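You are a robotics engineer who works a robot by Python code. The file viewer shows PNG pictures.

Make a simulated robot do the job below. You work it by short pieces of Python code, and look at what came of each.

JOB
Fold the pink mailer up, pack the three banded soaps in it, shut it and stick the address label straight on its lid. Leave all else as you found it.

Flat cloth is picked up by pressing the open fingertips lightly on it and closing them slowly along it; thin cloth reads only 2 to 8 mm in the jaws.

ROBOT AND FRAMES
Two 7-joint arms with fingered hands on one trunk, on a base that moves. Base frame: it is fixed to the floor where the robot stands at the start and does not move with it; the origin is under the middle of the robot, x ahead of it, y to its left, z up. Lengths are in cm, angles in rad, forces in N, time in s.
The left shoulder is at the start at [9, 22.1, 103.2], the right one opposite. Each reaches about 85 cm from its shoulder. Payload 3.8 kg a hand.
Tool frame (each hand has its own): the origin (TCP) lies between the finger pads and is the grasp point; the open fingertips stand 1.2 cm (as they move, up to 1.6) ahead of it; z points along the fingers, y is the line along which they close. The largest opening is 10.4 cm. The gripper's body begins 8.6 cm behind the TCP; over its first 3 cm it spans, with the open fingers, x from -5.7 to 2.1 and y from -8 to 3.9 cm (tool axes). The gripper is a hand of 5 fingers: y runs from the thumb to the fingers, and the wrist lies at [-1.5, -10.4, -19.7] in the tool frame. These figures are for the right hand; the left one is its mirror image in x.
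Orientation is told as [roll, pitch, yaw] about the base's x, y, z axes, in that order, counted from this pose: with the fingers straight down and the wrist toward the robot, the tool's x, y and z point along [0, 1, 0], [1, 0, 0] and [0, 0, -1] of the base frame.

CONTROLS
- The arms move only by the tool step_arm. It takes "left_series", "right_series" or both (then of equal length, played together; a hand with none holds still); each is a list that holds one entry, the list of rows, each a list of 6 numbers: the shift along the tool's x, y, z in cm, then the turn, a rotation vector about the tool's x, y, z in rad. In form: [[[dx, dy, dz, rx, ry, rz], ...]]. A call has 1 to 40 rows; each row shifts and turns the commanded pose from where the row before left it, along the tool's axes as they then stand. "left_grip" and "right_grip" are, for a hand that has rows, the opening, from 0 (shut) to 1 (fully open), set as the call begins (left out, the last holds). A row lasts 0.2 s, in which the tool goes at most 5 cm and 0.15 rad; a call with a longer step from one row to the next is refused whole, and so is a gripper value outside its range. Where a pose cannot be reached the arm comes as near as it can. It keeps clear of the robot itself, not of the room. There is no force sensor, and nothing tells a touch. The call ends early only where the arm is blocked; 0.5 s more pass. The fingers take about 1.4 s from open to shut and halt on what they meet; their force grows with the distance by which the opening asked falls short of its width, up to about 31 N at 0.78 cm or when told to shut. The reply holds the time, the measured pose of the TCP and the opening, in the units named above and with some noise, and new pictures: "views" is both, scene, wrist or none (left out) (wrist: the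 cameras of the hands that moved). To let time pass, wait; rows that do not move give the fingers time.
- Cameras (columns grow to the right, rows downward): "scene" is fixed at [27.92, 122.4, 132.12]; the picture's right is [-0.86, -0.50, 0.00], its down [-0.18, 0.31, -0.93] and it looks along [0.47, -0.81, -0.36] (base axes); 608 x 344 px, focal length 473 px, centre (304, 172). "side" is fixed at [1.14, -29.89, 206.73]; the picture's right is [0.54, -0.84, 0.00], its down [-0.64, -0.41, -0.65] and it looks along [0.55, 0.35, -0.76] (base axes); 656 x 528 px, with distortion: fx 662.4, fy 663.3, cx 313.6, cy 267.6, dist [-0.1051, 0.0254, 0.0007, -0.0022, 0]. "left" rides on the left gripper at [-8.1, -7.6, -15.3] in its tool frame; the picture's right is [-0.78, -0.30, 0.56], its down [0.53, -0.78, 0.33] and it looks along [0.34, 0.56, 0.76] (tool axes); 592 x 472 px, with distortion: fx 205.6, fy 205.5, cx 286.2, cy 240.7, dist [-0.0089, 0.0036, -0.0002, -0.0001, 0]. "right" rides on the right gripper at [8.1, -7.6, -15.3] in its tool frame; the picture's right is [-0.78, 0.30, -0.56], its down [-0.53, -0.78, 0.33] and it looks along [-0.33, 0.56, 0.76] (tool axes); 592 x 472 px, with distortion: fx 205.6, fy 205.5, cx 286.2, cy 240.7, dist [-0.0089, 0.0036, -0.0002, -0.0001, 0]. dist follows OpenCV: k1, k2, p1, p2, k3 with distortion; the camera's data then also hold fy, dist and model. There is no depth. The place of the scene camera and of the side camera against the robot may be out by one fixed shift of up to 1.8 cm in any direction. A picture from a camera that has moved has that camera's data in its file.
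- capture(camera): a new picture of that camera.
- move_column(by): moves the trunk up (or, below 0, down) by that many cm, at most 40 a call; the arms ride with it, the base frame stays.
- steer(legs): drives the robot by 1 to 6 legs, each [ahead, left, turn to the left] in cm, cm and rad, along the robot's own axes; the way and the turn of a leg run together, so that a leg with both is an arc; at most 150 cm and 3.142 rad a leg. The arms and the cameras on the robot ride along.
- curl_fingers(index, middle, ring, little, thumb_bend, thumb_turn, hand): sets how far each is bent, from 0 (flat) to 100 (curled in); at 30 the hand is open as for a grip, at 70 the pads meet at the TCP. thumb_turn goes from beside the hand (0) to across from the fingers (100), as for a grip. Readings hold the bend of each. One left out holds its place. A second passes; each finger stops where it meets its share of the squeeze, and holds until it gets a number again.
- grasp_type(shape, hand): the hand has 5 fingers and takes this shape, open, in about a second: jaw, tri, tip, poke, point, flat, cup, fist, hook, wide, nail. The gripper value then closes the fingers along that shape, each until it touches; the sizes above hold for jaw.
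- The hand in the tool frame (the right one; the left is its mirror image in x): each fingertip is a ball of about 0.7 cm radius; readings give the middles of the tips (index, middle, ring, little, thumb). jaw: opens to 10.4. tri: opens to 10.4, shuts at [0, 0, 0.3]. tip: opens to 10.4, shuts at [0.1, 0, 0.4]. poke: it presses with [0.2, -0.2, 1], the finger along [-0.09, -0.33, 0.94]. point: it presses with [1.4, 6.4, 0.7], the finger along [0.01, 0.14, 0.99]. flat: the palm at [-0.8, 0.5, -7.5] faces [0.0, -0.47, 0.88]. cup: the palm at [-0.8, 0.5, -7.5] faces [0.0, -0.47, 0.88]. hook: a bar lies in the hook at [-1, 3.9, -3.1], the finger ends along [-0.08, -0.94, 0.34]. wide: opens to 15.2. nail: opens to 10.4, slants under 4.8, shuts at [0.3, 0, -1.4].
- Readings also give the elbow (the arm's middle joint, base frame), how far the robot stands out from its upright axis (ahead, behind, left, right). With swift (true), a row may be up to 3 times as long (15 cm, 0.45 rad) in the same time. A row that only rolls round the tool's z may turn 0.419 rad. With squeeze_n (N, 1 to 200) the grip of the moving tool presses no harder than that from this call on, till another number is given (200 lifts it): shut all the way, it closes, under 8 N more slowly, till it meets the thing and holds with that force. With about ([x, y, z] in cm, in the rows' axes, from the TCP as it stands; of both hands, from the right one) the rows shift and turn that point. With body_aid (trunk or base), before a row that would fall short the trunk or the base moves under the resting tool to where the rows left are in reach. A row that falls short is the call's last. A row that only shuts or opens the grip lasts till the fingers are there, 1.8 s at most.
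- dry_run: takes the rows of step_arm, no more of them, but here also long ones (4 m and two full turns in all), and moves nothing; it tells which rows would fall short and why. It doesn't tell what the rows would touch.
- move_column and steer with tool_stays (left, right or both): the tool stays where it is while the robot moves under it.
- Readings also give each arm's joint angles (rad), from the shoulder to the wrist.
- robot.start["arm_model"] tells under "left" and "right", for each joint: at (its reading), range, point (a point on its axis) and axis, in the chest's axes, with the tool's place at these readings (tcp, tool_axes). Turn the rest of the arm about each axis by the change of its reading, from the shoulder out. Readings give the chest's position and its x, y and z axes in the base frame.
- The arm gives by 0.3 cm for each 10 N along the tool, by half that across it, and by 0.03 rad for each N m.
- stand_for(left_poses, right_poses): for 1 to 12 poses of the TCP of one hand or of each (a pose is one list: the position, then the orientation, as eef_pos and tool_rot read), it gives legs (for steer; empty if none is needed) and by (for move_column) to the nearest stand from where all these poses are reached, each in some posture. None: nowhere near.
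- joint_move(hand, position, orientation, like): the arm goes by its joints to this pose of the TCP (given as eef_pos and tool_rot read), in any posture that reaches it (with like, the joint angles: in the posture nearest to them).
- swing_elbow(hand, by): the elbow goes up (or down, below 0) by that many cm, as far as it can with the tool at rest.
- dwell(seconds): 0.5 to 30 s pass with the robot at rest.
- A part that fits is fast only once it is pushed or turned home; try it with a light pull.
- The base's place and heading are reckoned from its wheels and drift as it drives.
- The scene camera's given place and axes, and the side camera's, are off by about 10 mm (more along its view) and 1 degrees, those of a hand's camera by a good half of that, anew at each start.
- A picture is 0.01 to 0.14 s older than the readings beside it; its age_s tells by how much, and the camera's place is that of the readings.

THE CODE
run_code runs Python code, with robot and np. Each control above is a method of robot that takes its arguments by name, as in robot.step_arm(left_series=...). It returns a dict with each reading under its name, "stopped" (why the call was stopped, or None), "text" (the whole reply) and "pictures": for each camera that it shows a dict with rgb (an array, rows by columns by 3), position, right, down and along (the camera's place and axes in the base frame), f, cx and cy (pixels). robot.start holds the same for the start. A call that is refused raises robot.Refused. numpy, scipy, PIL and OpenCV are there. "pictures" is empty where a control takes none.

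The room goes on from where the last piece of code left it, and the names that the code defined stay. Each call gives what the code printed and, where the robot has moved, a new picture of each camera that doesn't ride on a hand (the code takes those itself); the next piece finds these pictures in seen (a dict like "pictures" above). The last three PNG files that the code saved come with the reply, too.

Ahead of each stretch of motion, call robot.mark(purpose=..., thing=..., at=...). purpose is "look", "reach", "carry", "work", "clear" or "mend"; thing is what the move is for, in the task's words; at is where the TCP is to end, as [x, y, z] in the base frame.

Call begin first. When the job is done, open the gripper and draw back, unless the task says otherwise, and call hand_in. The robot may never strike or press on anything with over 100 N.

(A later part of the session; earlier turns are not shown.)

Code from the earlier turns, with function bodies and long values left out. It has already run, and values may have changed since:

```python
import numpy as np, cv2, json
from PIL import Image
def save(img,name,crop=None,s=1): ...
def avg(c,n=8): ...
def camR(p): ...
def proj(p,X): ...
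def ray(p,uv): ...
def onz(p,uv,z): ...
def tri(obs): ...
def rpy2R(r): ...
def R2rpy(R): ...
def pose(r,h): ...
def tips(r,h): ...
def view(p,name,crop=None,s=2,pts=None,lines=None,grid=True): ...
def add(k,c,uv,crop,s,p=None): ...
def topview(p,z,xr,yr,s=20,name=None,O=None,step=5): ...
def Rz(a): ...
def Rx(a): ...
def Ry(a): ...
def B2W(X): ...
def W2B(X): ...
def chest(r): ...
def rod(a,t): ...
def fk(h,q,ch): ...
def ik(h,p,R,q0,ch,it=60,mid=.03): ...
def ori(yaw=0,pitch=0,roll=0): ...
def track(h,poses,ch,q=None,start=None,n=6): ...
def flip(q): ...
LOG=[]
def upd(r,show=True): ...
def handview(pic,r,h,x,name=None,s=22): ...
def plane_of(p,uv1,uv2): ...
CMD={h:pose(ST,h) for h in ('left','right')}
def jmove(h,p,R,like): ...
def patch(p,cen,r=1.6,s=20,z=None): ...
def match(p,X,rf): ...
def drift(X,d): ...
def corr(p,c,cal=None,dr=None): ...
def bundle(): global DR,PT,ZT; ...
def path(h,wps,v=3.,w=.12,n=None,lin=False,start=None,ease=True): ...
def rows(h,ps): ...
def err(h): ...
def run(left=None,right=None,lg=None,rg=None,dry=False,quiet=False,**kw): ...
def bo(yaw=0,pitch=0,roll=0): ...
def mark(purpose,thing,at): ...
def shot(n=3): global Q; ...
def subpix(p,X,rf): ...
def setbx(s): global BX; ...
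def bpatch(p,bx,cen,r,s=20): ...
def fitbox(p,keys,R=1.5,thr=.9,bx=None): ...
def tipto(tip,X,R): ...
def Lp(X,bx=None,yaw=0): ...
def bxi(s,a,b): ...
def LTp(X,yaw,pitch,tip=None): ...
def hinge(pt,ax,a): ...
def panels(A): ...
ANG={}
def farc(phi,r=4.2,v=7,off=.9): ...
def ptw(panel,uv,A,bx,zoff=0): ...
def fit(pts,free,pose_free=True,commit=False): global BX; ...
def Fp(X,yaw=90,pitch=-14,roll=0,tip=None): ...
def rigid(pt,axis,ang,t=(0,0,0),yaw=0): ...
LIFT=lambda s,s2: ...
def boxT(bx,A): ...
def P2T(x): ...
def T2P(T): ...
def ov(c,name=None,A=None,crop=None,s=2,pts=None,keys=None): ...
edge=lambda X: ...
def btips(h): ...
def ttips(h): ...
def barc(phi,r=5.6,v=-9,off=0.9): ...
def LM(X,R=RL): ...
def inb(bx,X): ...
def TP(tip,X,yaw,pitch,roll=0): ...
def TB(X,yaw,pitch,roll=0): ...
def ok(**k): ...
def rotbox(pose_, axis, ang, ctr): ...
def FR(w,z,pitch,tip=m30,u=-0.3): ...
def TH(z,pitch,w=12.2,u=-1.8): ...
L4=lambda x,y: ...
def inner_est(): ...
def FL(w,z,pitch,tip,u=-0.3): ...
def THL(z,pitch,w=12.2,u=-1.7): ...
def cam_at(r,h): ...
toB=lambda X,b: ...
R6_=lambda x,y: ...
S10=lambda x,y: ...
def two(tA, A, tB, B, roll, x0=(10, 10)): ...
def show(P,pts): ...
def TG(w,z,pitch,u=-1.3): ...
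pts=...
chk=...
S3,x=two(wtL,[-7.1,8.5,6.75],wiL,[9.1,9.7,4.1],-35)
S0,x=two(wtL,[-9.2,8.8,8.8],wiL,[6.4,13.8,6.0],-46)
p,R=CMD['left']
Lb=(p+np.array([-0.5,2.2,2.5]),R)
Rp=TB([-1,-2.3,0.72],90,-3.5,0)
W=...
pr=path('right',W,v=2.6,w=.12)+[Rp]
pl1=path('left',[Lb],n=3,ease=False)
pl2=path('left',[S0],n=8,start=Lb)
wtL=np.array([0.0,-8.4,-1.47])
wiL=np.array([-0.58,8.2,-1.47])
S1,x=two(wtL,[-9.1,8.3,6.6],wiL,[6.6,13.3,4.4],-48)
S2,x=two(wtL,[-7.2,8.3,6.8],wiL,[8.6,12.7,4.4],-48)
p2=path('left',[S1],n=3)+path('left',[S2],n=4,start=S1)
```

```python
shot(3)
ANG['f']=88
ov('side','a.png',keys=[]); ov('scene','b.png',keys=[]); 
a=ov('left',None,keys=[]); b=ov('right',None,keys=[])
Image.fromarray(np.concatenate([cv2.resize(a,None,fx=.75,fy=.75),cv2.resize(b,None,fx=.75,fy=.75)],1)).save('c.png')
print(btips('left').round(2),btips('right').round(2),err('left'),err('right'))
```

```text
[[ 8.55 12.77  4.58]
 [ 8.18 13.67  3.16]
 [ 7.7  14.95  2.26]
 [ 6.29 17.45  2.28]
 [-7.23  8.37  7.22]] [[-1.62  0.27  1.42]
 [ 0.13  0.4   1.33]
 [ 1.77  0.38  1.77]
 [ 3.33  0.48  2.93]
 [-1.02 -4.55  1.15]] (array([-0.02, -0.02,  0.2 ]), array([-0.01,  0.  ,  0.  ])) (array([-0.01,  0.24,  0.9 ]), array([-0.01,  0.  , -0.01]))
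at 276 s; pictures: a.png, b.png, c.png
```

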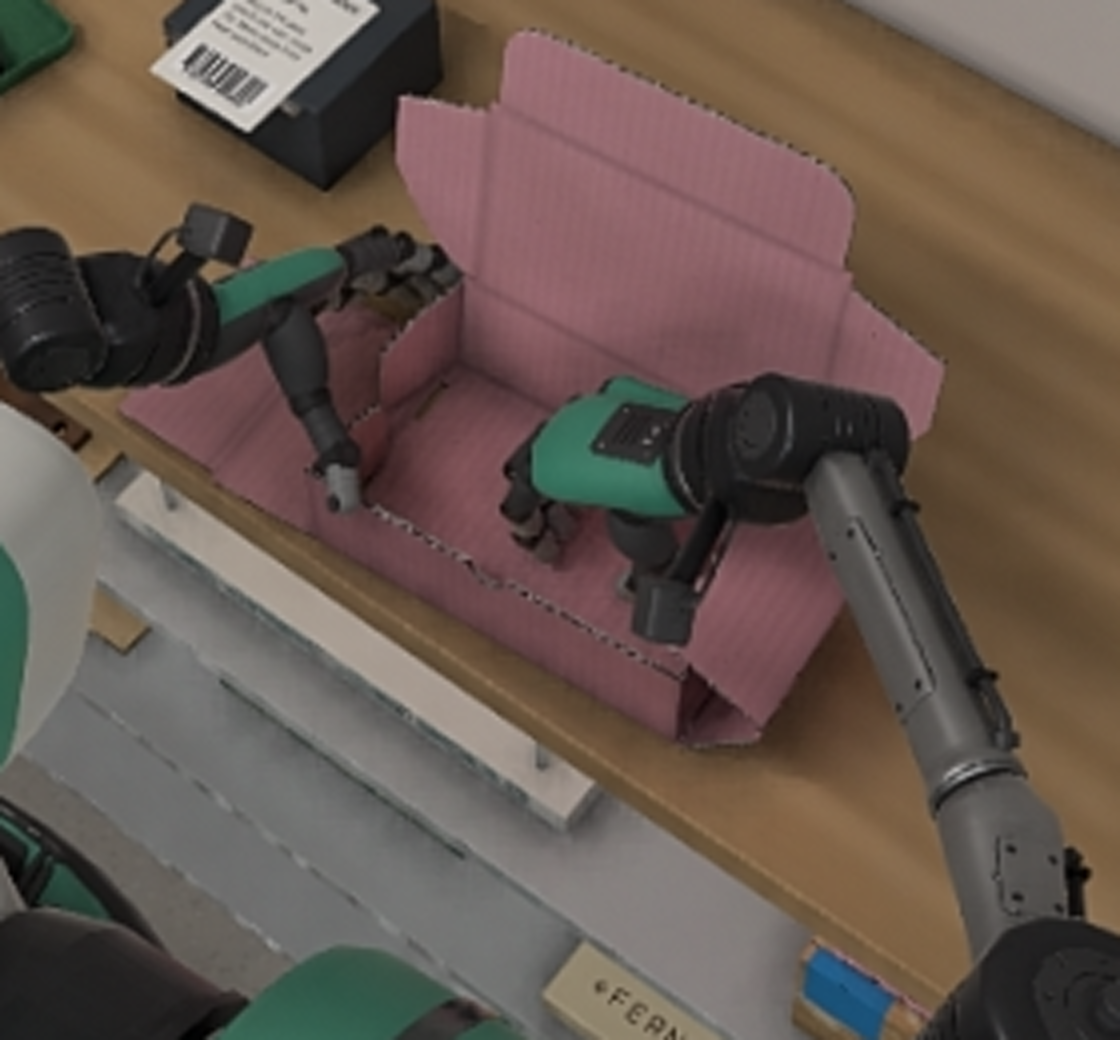

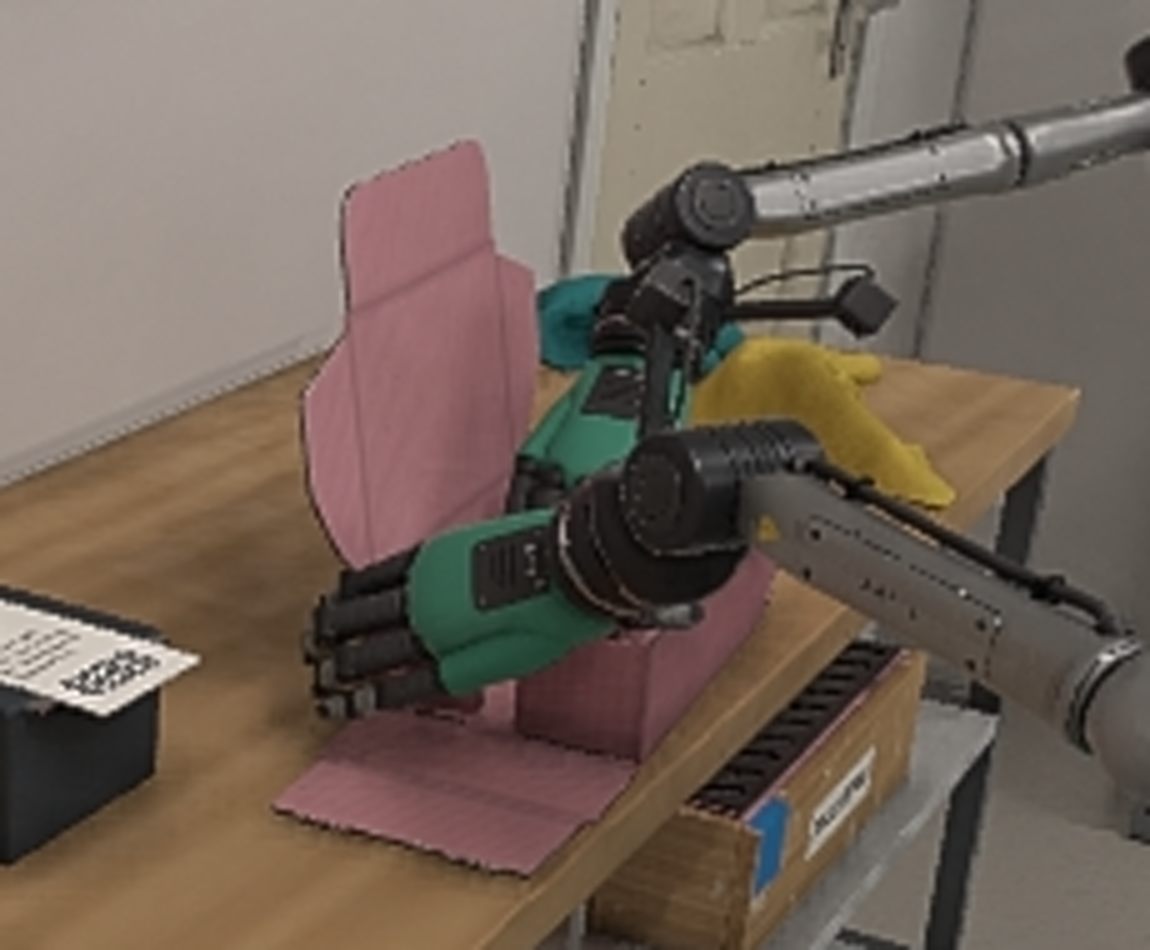

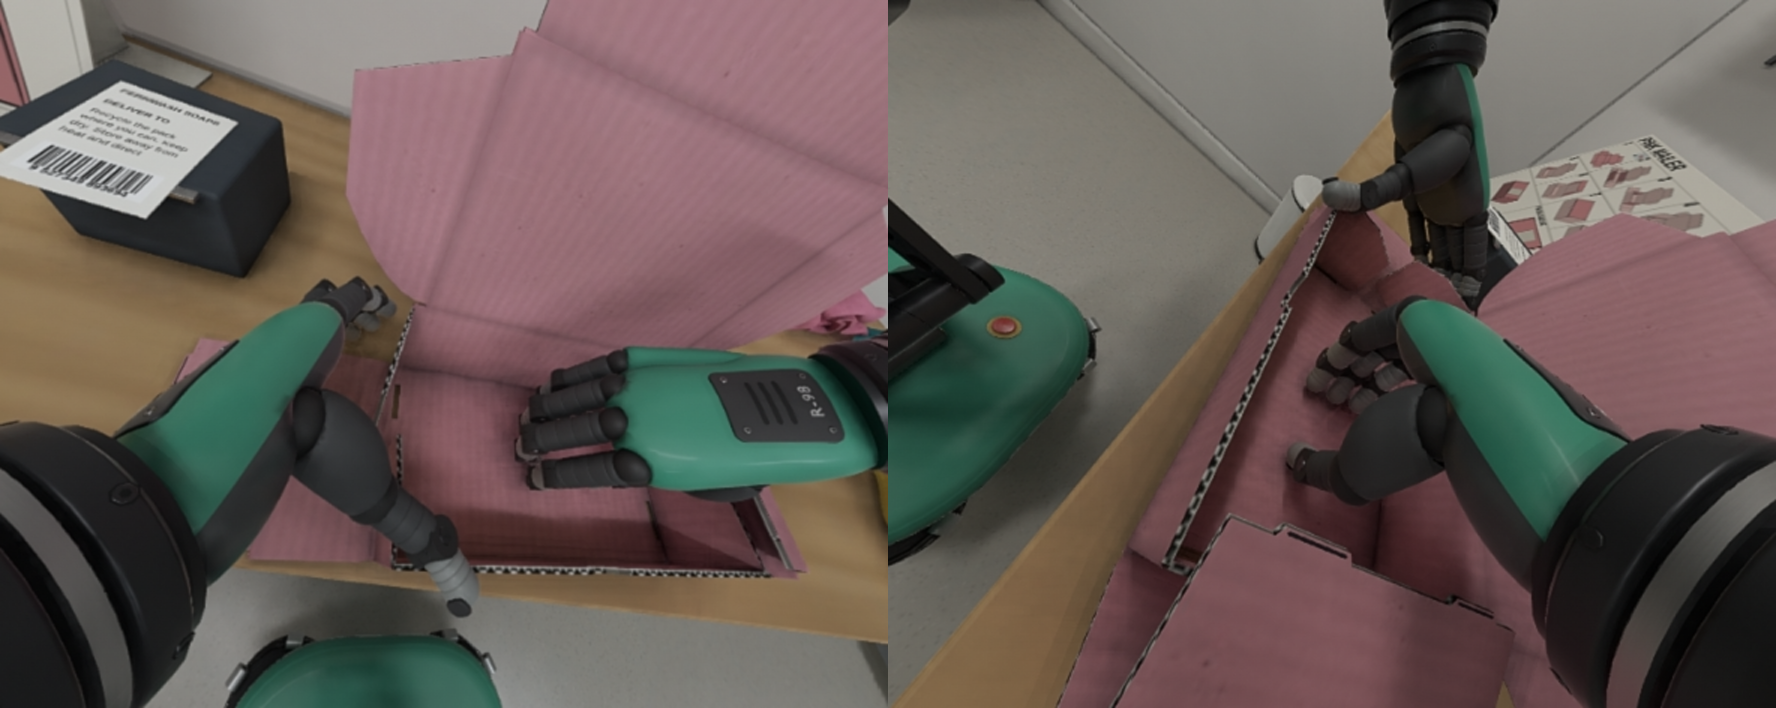

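```python
S3,x=two(wtL,[-7.15,8.3,6.8],wiL,[9.1,9.7,4.3],-48); print(x); show(S3,[wtL,wiL])
pl=path('left',[S3],v=1.0,w=.05)
print(len(pl))
if ok(left=pl):
    mark('work','pink mailer',S3[0]); r=run(left=pl)
    print(btips('left').round(2))
    shot(3); ov('side','a.png',keys=[]); ov('left','b.png',keys=[]); ov('right','c.png',keys=[])
```

```text
[ 6.28 10.2 ]
   [[-7.1, 8.3, 6.8], [9.2, 9.7, 4.3]]
5
every row is in reach
left fingertips at the last pose, as now bent (base frame): [[68.4, 19.7, 90.2], [68.2, 20.7, 88.8], [67.9, 22.0, 87.9], [67.0, 24.8, 88.0], [52.1, 18.3, 92.8]]
left t 278.0 box [1.02 8.42 4.62] err [0.01 0.32 0.28] [0.02 0.69 0.99] gap 15.14 bend [13.0, 16.0, 13.0, 0.0, 0.0, 100.0]
["left joints allow a turn about the tool's z of: [0.349, -2.967]"]
[[ 9.33 10.38  4.3 ]
 [ 8.91 11.19  3.08]
 [ 8.64 12.54  2.19]
 [ 7.68 15.24  2.24]
 [-7.12  8.41  7.25]]
at 278 s; pictures: scene, side, a.png, b.png, c.png
```

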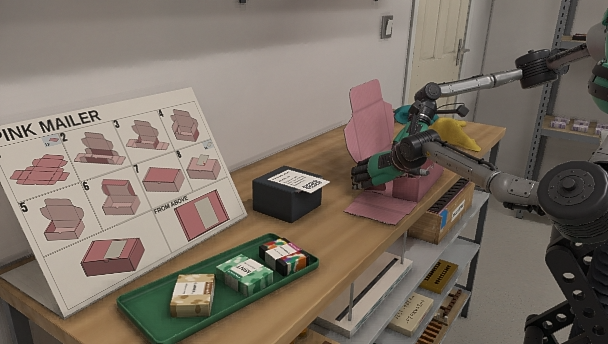

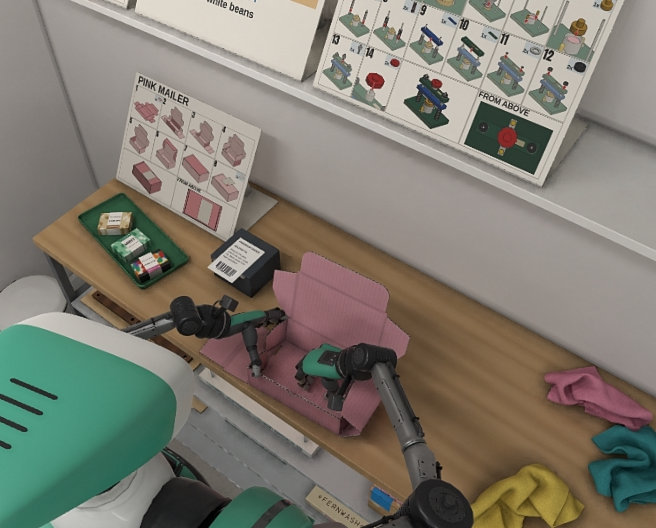

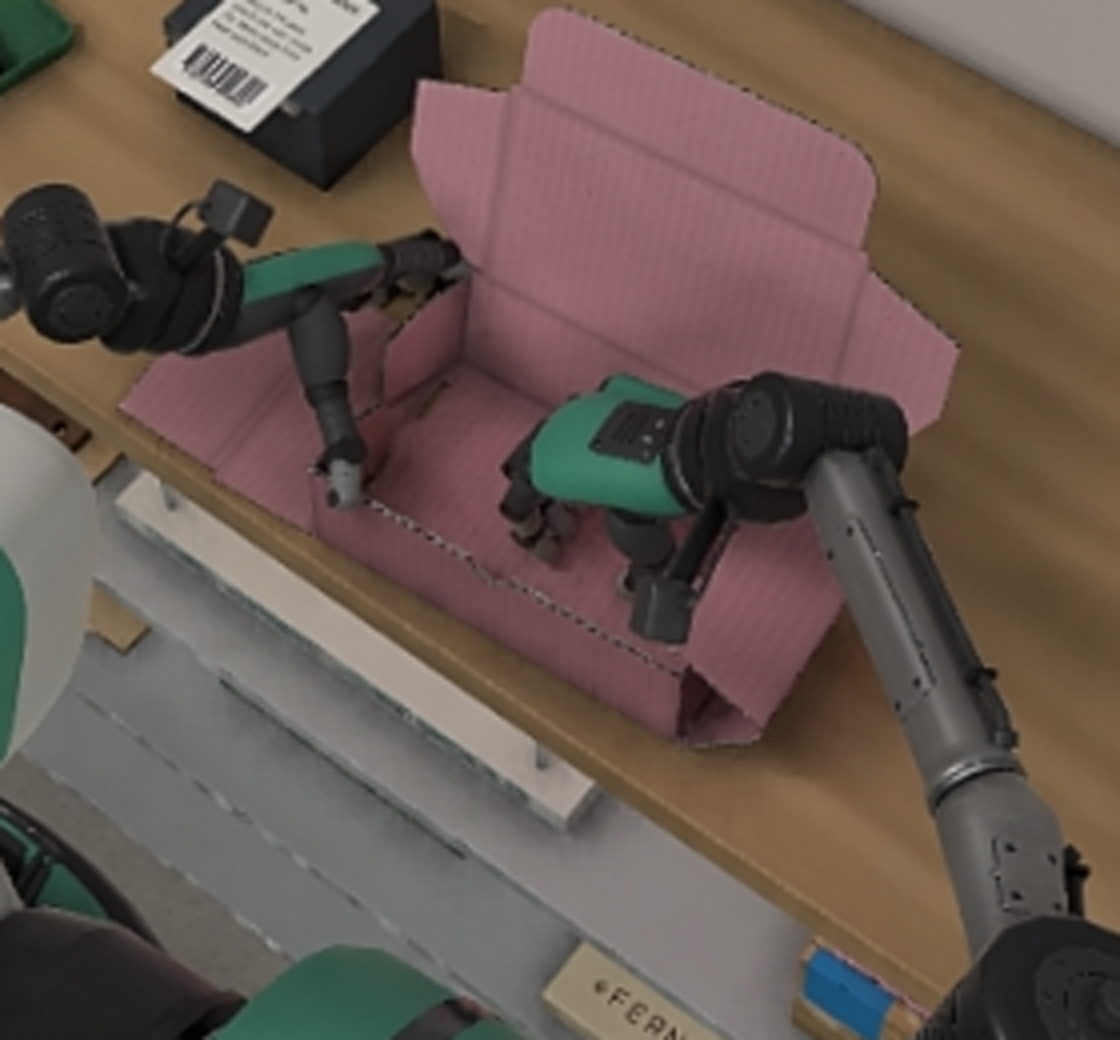

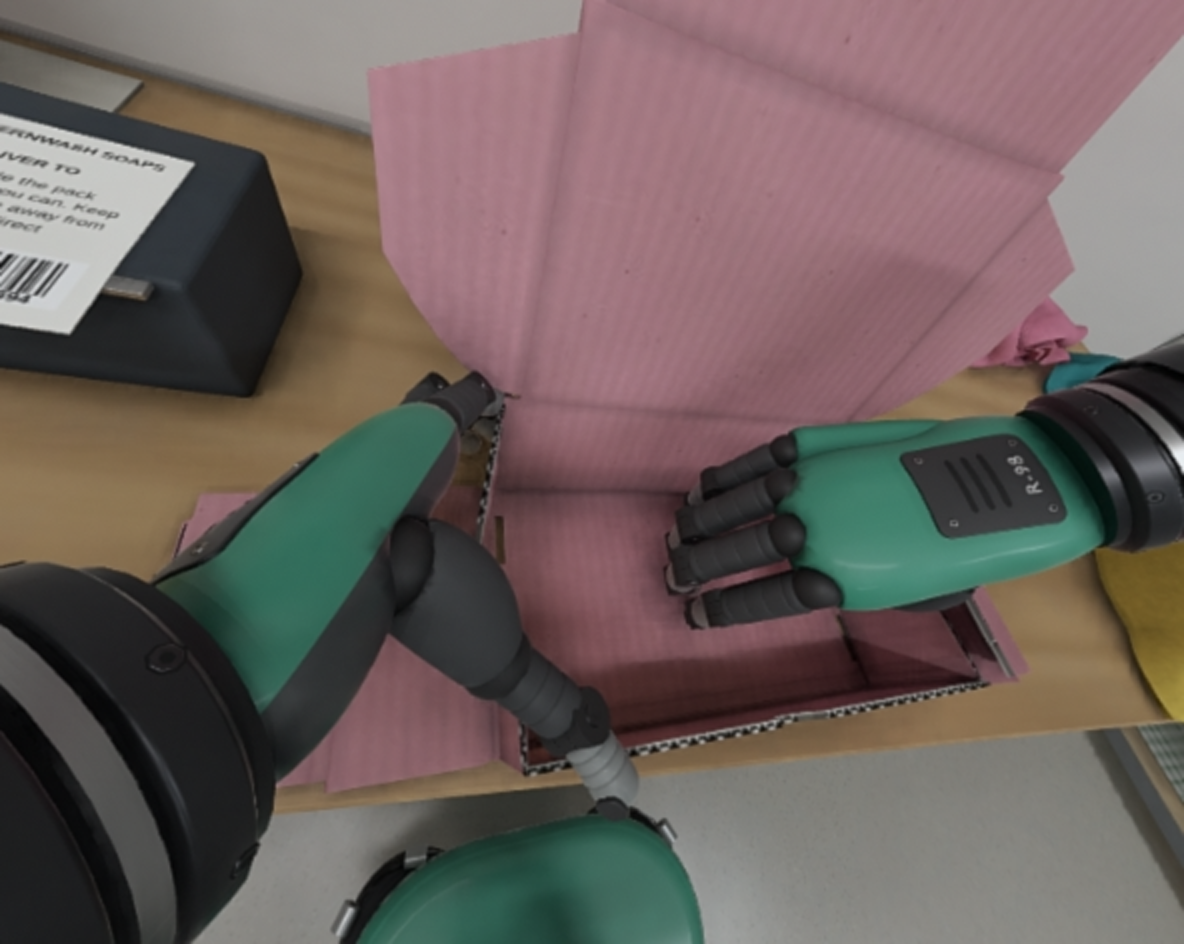

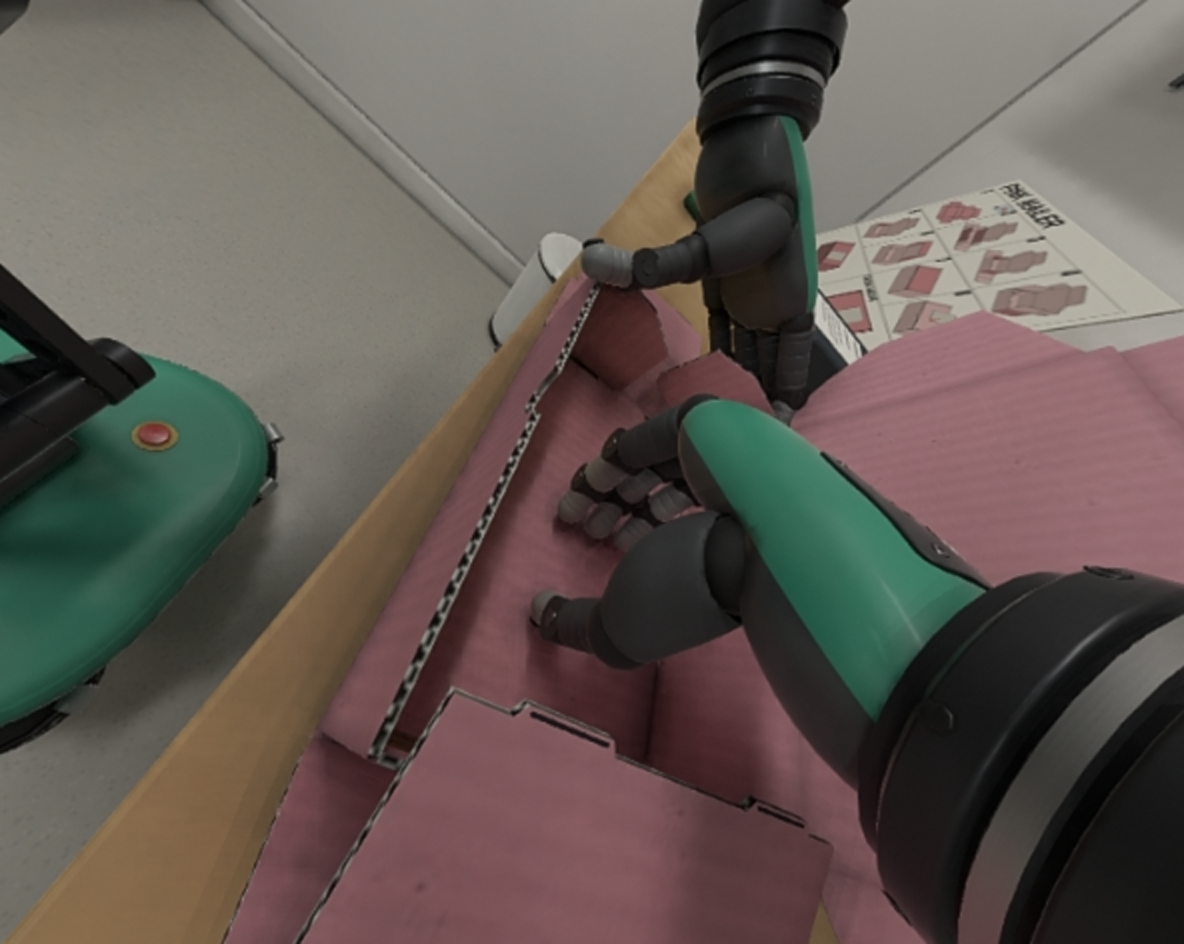

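```python
print(type(LOG),len(LOG)); print(LOG[-1].keys() if isinstance(LOG[-1],dict) else LOG[-1])
last=None
for r in LOG:
    try:
        if r['time']>205:
            t=np.array([W2B(t) for t in tips(r,'left')])
            s=(t[0].round(1).tolist(),t[2].round(1).tolist(),t[4].round(1).tolist(),np.round(np.degrees(r['left_tool_rot'])).tolist(),round(r['left_finger_gap'],1))
            t2=np.array([W2B(t) for t in tips(r,'right')])
            print(r['time'],*s,'R th',t2[4].round(1).tolist(),'mid',t2[1].round(1).tolist())
    except Exception as e: print(e); break
```

```text
<class 'list'> 130
dict_keys(['stopped', 'text', 'time', 'left_eef_pos', 'left_tool_rot', 'left_finger_gap', 'left_shape', 'left_bend', 'left_fingertips', 'left_joint angles', 'left_elbow', 'right_eef_pos', 'right_tool_rot', 'right_finger_gap', 'right_shape', 'right_bend', 'right_fingertips', 'right_joint angles', 'right_elbow', "left joints allow a turn about the tool's z of", 'trunk travel left (down, up)', 'robot x, y, heading', 'stands out', 'chest position', 'chest axes'])
205.9 [-6.0, 4.0, 3.5] [-6.1, 7.3, 2.7] [-7.1, 4.6, 3.3] [-18.0, -9.0, -2.0] 0.0 R th [0.8, -10.9, 5.3] mid [1.1, -6.1, 7.0]
207.1 [0.4, 4.2, 5.1] [0.8, 7.5, 4.4] [-14.8, 5.3, 2.6] [-18.0, -8.0, -2.0] 14.5 R th [0.4, -10.7, 5.6] mid [1.1, -6.2, 7.0]
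210.2 [9.4, 16.9, 4.2] [9.1, 20.3, 4.0] [-6.5, 15.3, 8.3] [-8.0, 14.0, 8.0] 15.2 R th [0.5, -10.7, 5.6] mid [1.2, -6.2, 7.7]
211.7 [7.3, 18.1, 3.9] [7.2, 21.6, 3.8] [-9.0, 17.5, 6.9] [-6.0, 10.0, 4.0] 15.2 R th [0.8, -10.2, 5.5] mid [1.6, -5.6, 6.9]
213.1 [5.8, 18.6, 3.9] [5.4, 22.0, 3.8] [-10.6, 16.9, 6.1] [-6.0, 7.0, 8.0] 15.2 R th [1.0, -10.5, 5.2] mid [1.7, -5.7, 6.9]
214.4 [5.4, 18.3, 5.1] [5.0, 21.7, 5.0] [-11.2, 16.4, 5.8] [-6.0, 2.0, 8.0] 15.2 R th [0.6, -10.1, 5.4] mid [1.5, -5.5, 7.0]
216.1 [8.8, 18.2, 5.2] [8.5, 21.7, 5.0] [-8.0, 17.0, 5.6] [-6.0, 1.0, 6.0] 15.1 R th [0.8, -10.3, 5.1] mid [1.4, -5.8, 7.0]
217.1 [8.7, 17.9, 6.4] [8.5, 21.3, 5.8] [-7.9, 17.1, 5.4] [-12.0, -3.0, 5.0] 15.2 R th [0.9, -10.3, 5.3] mid [1.7, -5.8, 6.9]
217.9 [8.2, 17.5, 5.9] [8.6, 21.3, 5.9] [-7.8, 17.3, 5.4] [-12.0, -3.0, 5.0] 14.5 R th [0.9, -10.3, 5.3] mid [1.7, -5.8, 6.9]
219.2 [5.3, 17.2, 4.6] [8.6, 21.3, 5.9] [-6.9, 19.2, 4.6] [-12.0, -3.0, 5.0] 10.9 R th [0.9, -10.1, 5.3] mid [1.6, -5.8, 6.8]
220.5 [9.2, 17.5, 6.5] [8.6, 21.3, 5.9] [-6.9, 19.1, 4.6] [-12.0, -3.0, 5.0] 14.8 R th [0.9, -10.2, 5.4] mid [1.6, -5.7, 7.0]
222.2 [5.3, 16.9, 4.8] [4.4, 20.9, 5.0] [-10.6, 16.1, 5.4] [-8.0, 4.0, 15.0] 14.5 R th [0.8, -10.5, 5.3] mid [1.5, -6.0, 6.8]
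226.7 [5.1, 15.8, 3.9] [4.9, 19.3, 3.8] [-6.6, 15.6, 4.7] [-8.0, 2.0, 7.0] 11.2 R th [0.5, -10.2, 5.4] mid [1.6, -5.8, 6.7]
228.2 [5.3, 16.1, 3.7] [4.9, 19.4, 3.5] [-7.1, 15.3, 4.6] [-8.0, 2.0, 7.0] 11.4 R th [1.1, -10.4, 4.4] mid [1.5, -5.3, 5.1]
229.5 [5.3, 16.0, 3.7] [4.9, 19.4, 3.5] [-7.1, 15.4, 4.6] [-8.0, 2.0, 7.0] 11.4 R th [0.9, -10.1, 4.1] mid [1.4, -5.5, 3.3]
231.8 [5.1, 16.4, 3.8] [4.8, 19.6, 3.6] [-7.1, 15.6, 4.7] [-8.0, 2.0, 7.0] 11.4 R th [0.8, -9.7, 3.8] mid [1.7, -6.8, 3.3]
233.4 [5.1, 16.4, 3.7] [4.8, 19.6, 3.6] [-7.1, 15.6, 4.7] [-8.0, 2.0, 7.0] 11.4 R th [0.8, -9.3, 3.7] mid [1.6, -7.2, 3.4]
234.1 [5.0, 16.1, 3.7] [4.7, 19.4, 3.6] [-7.2, 15.4, 4.7] [-8.0, 2.0, 7.0] 11.4 R th [0.8, -9.2, 3.6] mid [1.8, -7.1, 3.1]
236.7 [2.0, 16.5, 3.8] [1.5, 19.9, 3.9] [-5.0, 15.9, 3.9] [-8.0, 0.0, 10.0] 5.5 R th [0.9, -9.1, 3.5] mid [1.9, -7.1, 3.1]
238.0 [2.3, 13.3, 3.8] [1.9, 16.5, 3.8] [-4.7, 12.6, 3.9] [-8.0, 0.0, 10.0] 5.5 R th [0.9, -9.1, 3.5] mid [1.9, -7.2, 3.1]
239.2 [2.0, 10.1, 3.7] [1.5, 13.5, 3.8] [-5.0, 9.5, 3.7] [-6.0, 0.0, 10.0] 5.4 R th [1.1, -9.1, 3.5] mid [1.9, -7.1, 3.1]
243.5 [-6.3, 36.9, 1.2] [-2.9, 37.2, 1.6] [-6.5, 43.9, 2.9] [0.0, 13.0, -83.0] 5.6 R th [1.0, -9.0, 3.8] mid [1.8, -7.0, 3.3]
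244.7 [-6.0, 31.8, 1.7] [-1.8, 31.9, 1.9] [-6.3, 41.6, 2.3] [0.0, 13.0, -83.0] 8.3 R th [1.0, -9.0, 3.7] mid [1.8, -7.0, 3.3]
246.0 [-6.1, 30.3, 2.7] [-1.5, 30.8, 2.5] [-6.4, 41.5, 2.4] [0.0, 13.0, -83.0] 9.6 R th [0.9, -9.2, 3.4] mid [1.8, -7.4, 3.4]
247.3 [-6.1, 30.3, 2.7] [-1.5, 30.8, 2.4] [-6.5, 42.3, 2.4] [0.0, 13.0, -83.0] 10.5 R th [0.8, -9.6, 3.3] mid [2.0, -7.7, 3.7]
248.5 [-2.3, 25.4, 2.2] [2.1, 25.5, 2.0] [-1.6, 38.1, 2.0] [-0.0, 13.0, -88.0] 11.1 R th [1.0, -9.5, 3.2] mid [2.1, -7.7, 3.7]
253.3 [-2.2, 25.5, 2.3] [2.3, 25.6, 2.1] [-1.4, 38.2, 1.9] [-0.0, 13.0, -88.0] 11.1 R th [0.7, -15.1, 8.3] mid [1.1, 0.8, 2.9]
258.4 [7.0, 17.0, 7.2] [5.0, 19.8, 4.4] [-5.4, 11.2, 7.5] [-38.0, 16.0, 24.0] 12.1 R th [0.7, -14.9, 7.6] mid [1.3, 0.6, 1.1]
259.7 [6.1, 16.2, 6.5] [4.8, 19.9, 4.2] [-9.0, 9.6, 10.1] [-38.0, 16.0, 24.0] 15.3 R th [0.7, -14.7, 7.5] mid [1.5, 1.5, 1.1]
261.7 [5.7, 15.9, 6.4] [4.9, 20.0, 4.4] [-8.9, 9.8, 10.3] [-38.0, 16.0, 24.0] 14.8 R th [0.7, -14.5, 7.5] mid [1.2, 0.7, 1.1]
263.8 [8.8, 14.7, 4.4] [8.8, 18.8, 2.3] [-6.9, 10.9, 6.5] [-41.0, 10.0, 15.0] 14.8 R th [0.6, -14.8, 7.5] mid [1.3, 0.5, 1.1]
265.1 [9.5, 12.4, 4.0] [10.0, 16.2, 1.9] [-6.7, 11.2, 6.7] [-42.0, 12.0, 5.0] 15.0 R th [0.6, -14.7, 7.7] mid [1.4, 0.7, 1.2]
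266.6 [9.0, 12.2, 3.7] [10.2, 16.0, 2.0] [-6.6, 11.3, 6.4] [-42.0, 12.0, 5.0] 14.3 R th [0.7, -14.8, 7.6] mid [1.5, 0.6, 1.0]
267.7 [7.9, 11.7, 2.9] [10.1, 15.9, 1.5] [-6.5, 13.2, 4.5] [-42.0, 12.0, 4.0] 13.0 R th [0.4, -15.0, 12.1] mid [1.4, 1.0, 6.8]
270.4 [7.5, 11.4, 2.9] [10.1, 15.7, 1.6] [-6.7, 12.4, 5.0] [-42.0, 12.0, 4.0] 13.0 R th [0.4, -15.8, 5.6] mid [1.3, -12.0, 8.1]
271.5 [7.0, 13.8, 5.4] [9.6, 18.0, 4.0] [-7.2, 14.7, 7.4] [-42.0, 12.0, 4.0] 13.0 R th [-0.5, -16.2, 10.0] mid [0.6, -11.7, 12.0]
274.6 [6.2, 14.1, 6.1] [5.2, 16.3, 3.8] [-9.4, 8.9, 8.7] [-46.0, 11.0, 20.0] 15.2 R th [-1.0, -4.6, 1.2] mid [0.2, 0.4, 1.3]
276.5 [8.5, 12.8, 4.6] [7.7, 15.0, 2.3] [-7.2, 8.4, 7.2] [-48.0, 10.0, 17.0] 15.2 R th [-1.0, -4.5, 1.1] mid [0.1, 0.4, 1.3]
278.0 [9.3, 10.4, 4.3] [8.6, 12.5, 2.2] [-7.1, 8.4, 7.3] [-48.0, 11.0, 7.0] 15.1 R th [-1.2, -4.7, 1.2] mid [0.0, 0.3, 1.4]
at 278 s; pictures: none, as the robot has not moved
```

```python
tab=[]
for r in LOG:
    for h in ('left','right'):
        if 'wide' in str(r.get(h+'_shape','')):
            p,R=pose(r,h); t=(np.array(tips(r,h))-p)@R
            if h=='right': t=t*[-1,1,1]
            tab.append((r[h+'_finger_gap'],h,r['time'],t[0].round(2).tolist(),t[1].round(2).tolist(),t[4].round(2).tolist()))
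seen_=set()
for x in sorted(tab):
    k=round(x[0]*2)
    if k in seen_: continue
    seen_.add(k); print(x)
```

```text
(1.36, 'right', 248.5, [-0.58, 1.84, 0.37], [1.26, 1.82, 0.1], [-0.07, 0.14, 0.07])
(2.56, 'right', 231.8, [-0.59, 2.06, 0.33], [1.12, 2.3, 0.2], [-0.12, -0.5, 0.01])
(3.1, 'right', 278.0, [-0.63, 2.31, 0.31], [1.12, 2.45, 0.41], [-0.08, -2.57, 0.44])
(3.28, 'right', 271.5, [-0.63, 2.31, 0.31], [1.12, 2.45, 0.41], [-0.02, -2.53, 0.3])
(5.42, 'left', 239.2, [-0.57, 3.54, 0.4], [1.1, 3.52, 0.43], [0.07, -3.44, 0.3])
(7.4, 'right', 147.4, [-0.5, 4.49, 0.49], [1.06, 4.45, 0.35], [0.02, -4.21, 0.31])
(7.94, 'right', 152.0, [-0.53, 4.46, 0.47], [1.08, 4.5, 0.32], [0.03, -4.65, 0.3])
(10.2, 'right', 46.9, [-0.52, 5.77, 0.35], [0.97, 5.87, 0.34], [0.05, -5.95, 0.22])
(10.26, 'right', 45.8, [-0.52, 5.77, 0.35], [1.03, 5.89, 0.44], [-0.05, -5.83, 0.31])
(11.19, 'left', 226.7, [-0.68, 5.47, 0.38], [1.06, 6.69, -0.09], [0.48, -6.24, -0.12])
(11.45, 'left', 228.2, [-0.6, 5.7, 0.35], [1.13, 6.86, -0.08], [0.07, -6.72, -0.18])
(13.6, 'right', 129.2, [-0.41, 7.46, -0.87], [1.16, 6.52, 0.05], [0.09, -7.57, -0.9])
(14.05, 'right', 127.3, [-0.49, 7.81, -1.08], [1.09, 6.8, -0.21], [-0.02, -7.83, -1.1])
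(14.51, 'left', 207.1, [-0.55, 7.75, -1.1], [1.06, 8.0, -1.23], [0.0, -7.69, -0.95])
(15.03, 'right', 16.9, [-0.59, 8.2, -1.32], [1.07, 8.12, -1.07], [-0.09, -8.47, -1.47])
at 278 s; pictures: none, as the robot has not moved
```

```python
def wtips(g):
    gp=15.2*g; y=(gp+1.45)/2; z=np.interp(gp,[10.3,11.4,13.6,14.3,15.2],[.3,-.1,-.88,-1.12,-1.47])
    return np.array([0,-y-.08,z]),np.array([-.56,y-.1,z])
tt_,ti_=wtips(.945)
S4,x=two(tt_,[-7.15,8.3,6.8],ti_,[8.3,9.9,3.6],-50); print(x); show(S4,[tt_,ti_,(2.8,7.8,-1.5),(4.3,7,-3.6)])
pl=path('left',[S4],n=3); pl+= [pl[-1]]*2
if ok(left=pl):
    mark('work','pink mailer',S4[0]); r=run(left=pl,lg=.945)
    print(btips('left').round(2))
    shot(3); ov('side','a.png',keys=[]); ov('left','b.png',keys=[]); ov('right','c.png',keys=[])
```

```text
[ 7.25 13.2 ]
   [[-7.1, 8.3, 6.8], [8.2, 9.9, 3.6], [7.4, 12.2, 1.3], [6.4, 14.7, 1.7]]
every row is in reach
left fingertips at the last pose, as now bent (base frame): [[68.0, 20.3, 89.5], [67.5, 21.1, 88.2], [67.2, 22.4, 87.3], [66.2, 25.1, 87.3], [51.7, 18.5, 93.1]]
left t 279.5 box [0.52 8.64 4.48] err [0.01 0.25 0.22] [-0.11  0.31  0.17] gap 14.35 bend [18.0, 19.0, 20.0, 10.0, 0.0, 100.0]
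["left joints allow a turn about the tool's z of: [0.349, -2.793]"]
[[ 8.24 10.15  3.79]
 [ 7.92 11.09  2.44]
 [ 7.13 11.94  1.31]
 [ 6.44 14.58  1.41]
 [-7.02  8.38  7.17]]
at 280 s; pictures: scene, side, a.png, b.png, c.png
```

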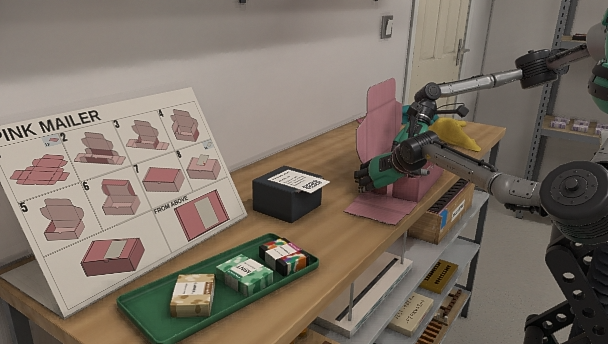

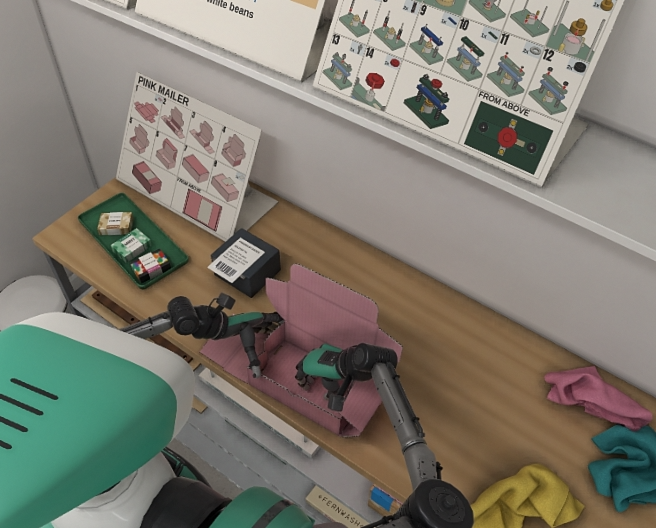

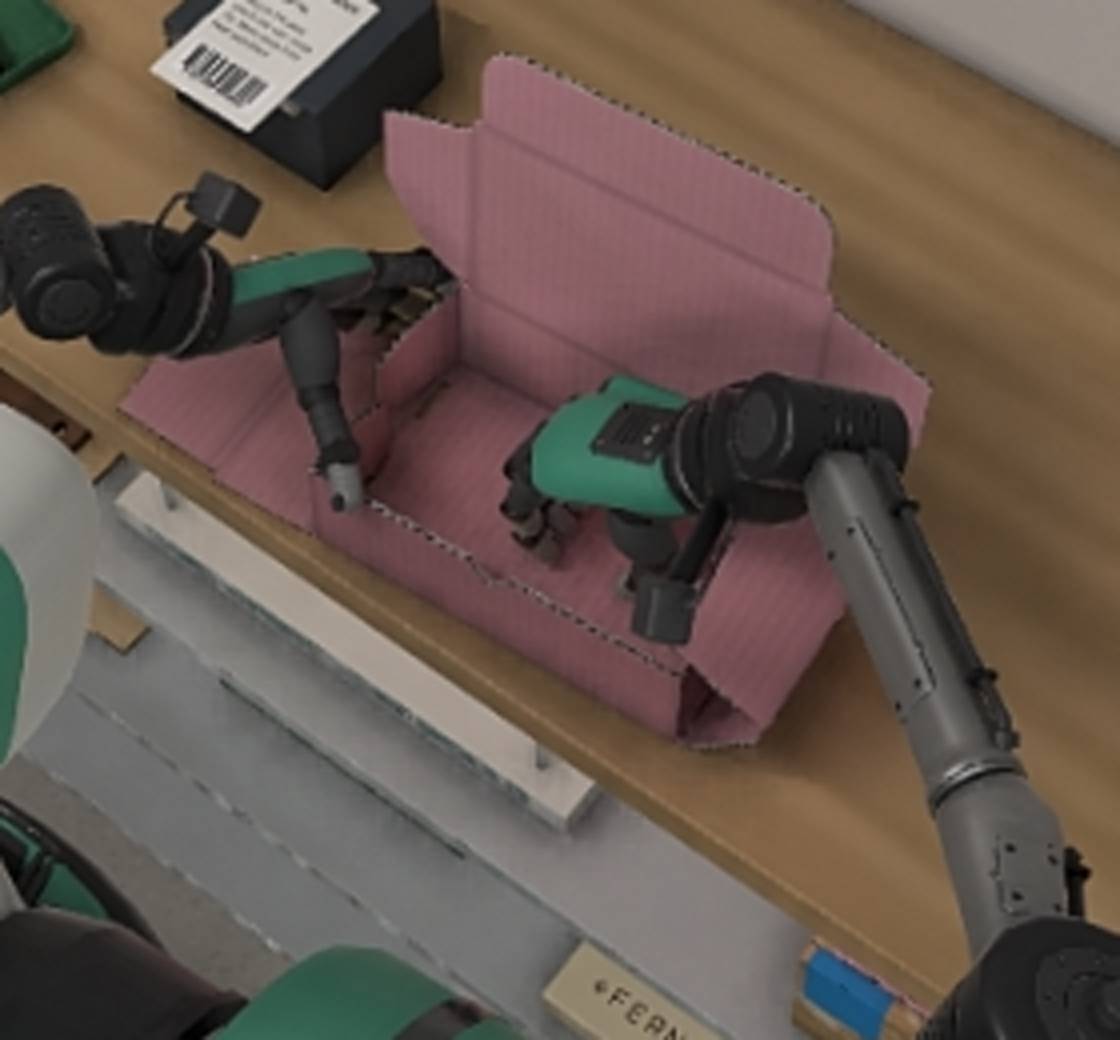

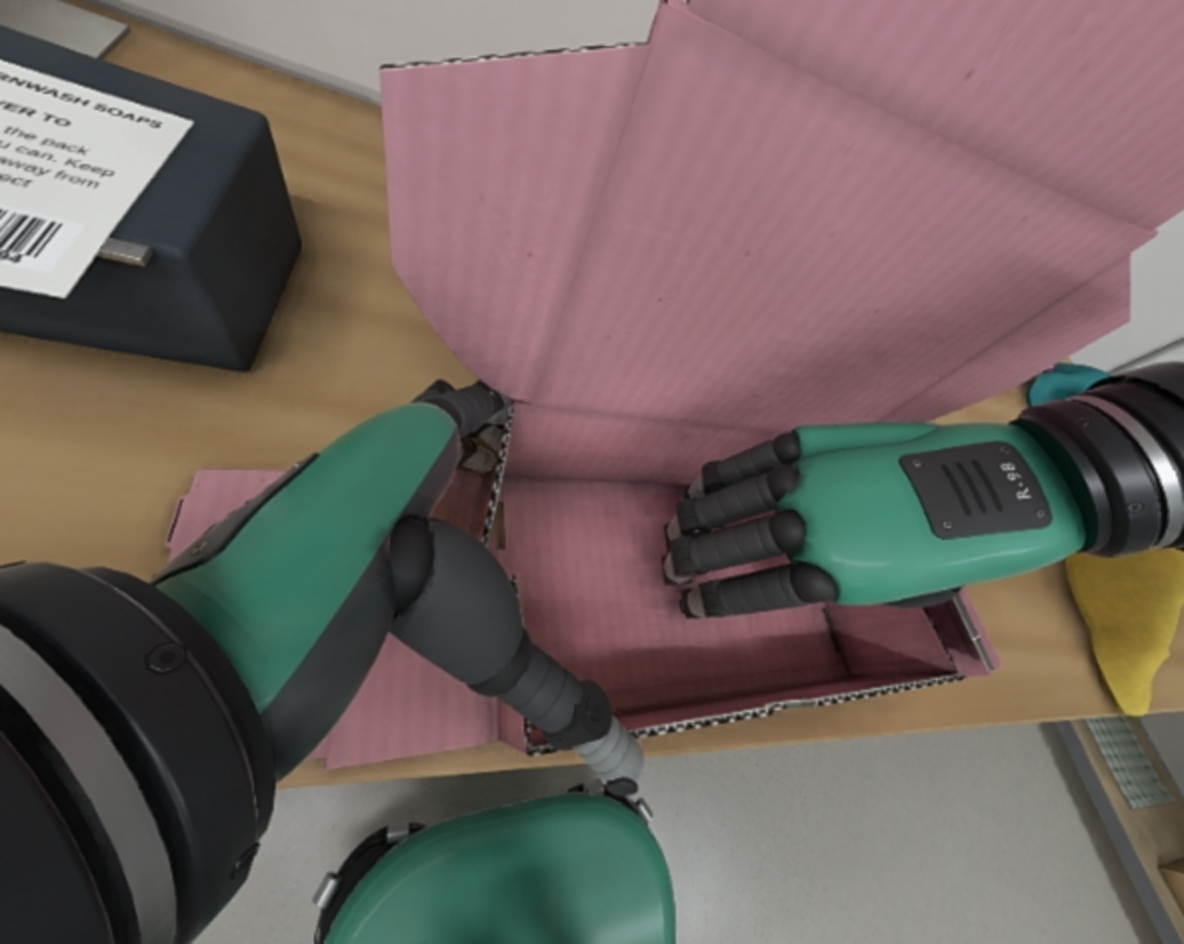

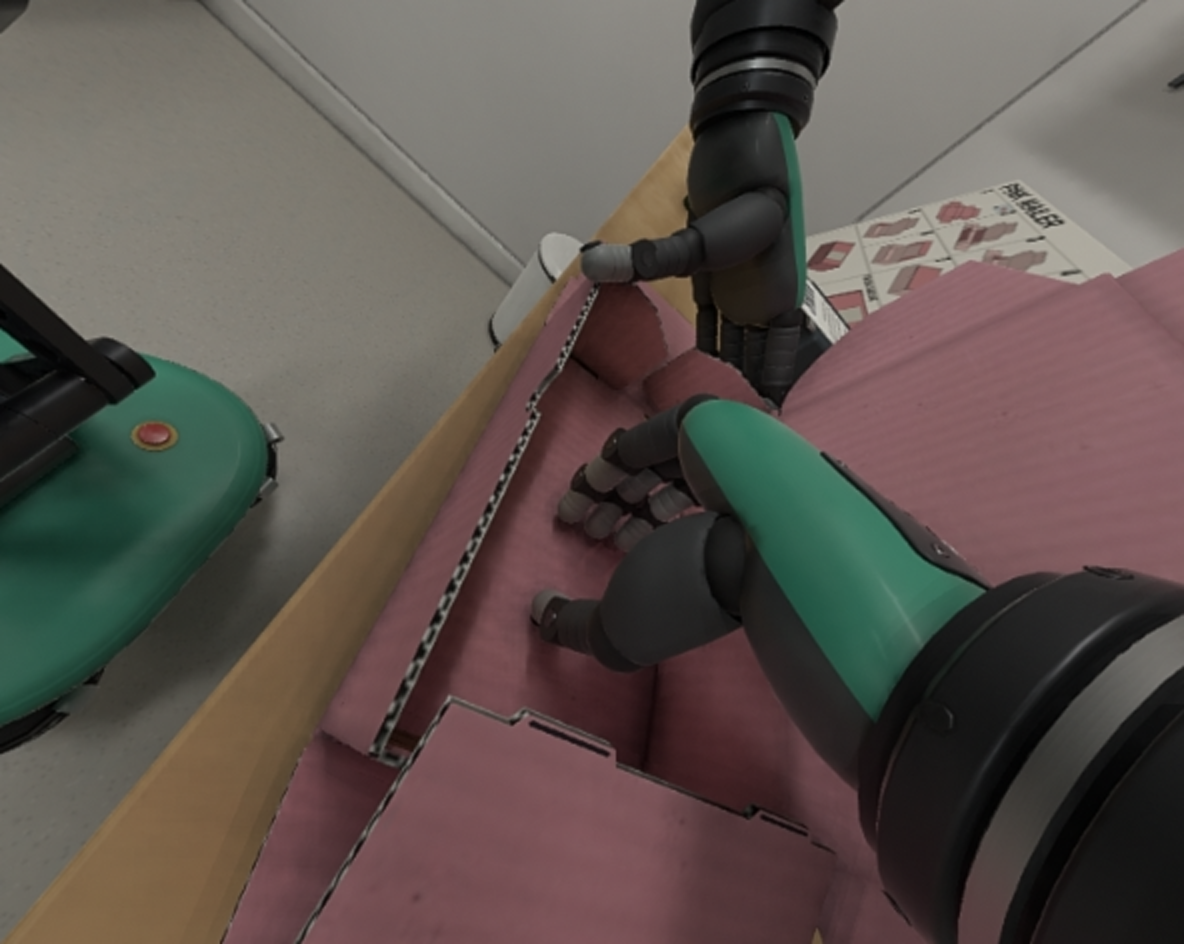

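```python
fit([('side','dL',(23.4,15.8),(385,111)),('side','dR',(23.4,-15.8),(931,382)),('side','f',(-13.1,-11),(683,673)),('side','iL',(-6.05,24.75),(119,409)),
     ('left','dL',(23.4,15.8),(382,67)),('left','f',(-13.1,-11),(960,678)),('left','f',(-13.1,11),(527,752)),('right','f',(-13.1,-11),(374,755)),('right','dL',(23.4,15.8),(968,262)),
     ('right','iR',(-6.05,-24.75),(449,697)),('right','iR',(6.05,-24.75),(834,853)),('side','oR',(-6.75,-17.85),(755,742)),('left','iL',(6.05,24.75),(197,470)),('left','b',(13.1,11),(513,402))],['f','b','oR','iR','lid'],commit=True)
ov('side','a.png'); ov('left','b.png'); ov('right','c.png')
print(btips('left').round(2),btips('right').round(2))
```

```text
[59.05 10.04 85.96] -0.5 {'f': np.float64(93.6), 'b': np.float64(83.4), 'oR': np.float64(48.2), 'iR': np.float64(104.0), 'lid': np.float64(2.4)} res mm [0.6 3.8 0.9 1.4 1.8 5.1 1.4 3.  4.1 0.6 0.4 1.6 2.6 0.3]
[[ 8.33 10.06  3.79]
 [ 8.   11.    2.44]
 [ 7.21 11.84  1.31]
 [ 6.5  14.47  1.41]
 [-6.92  8.2   7.17]] [[-1.54  0.01  1.48]
 [ 0.21  0.15  1.39]
 [ 1.85  0.14  1.83]
 [ 3.41  0.25  2.99]
 [-0.89 -4.89  1.24]]
at 280 s; pictures: a.png, b.png, c.png
```

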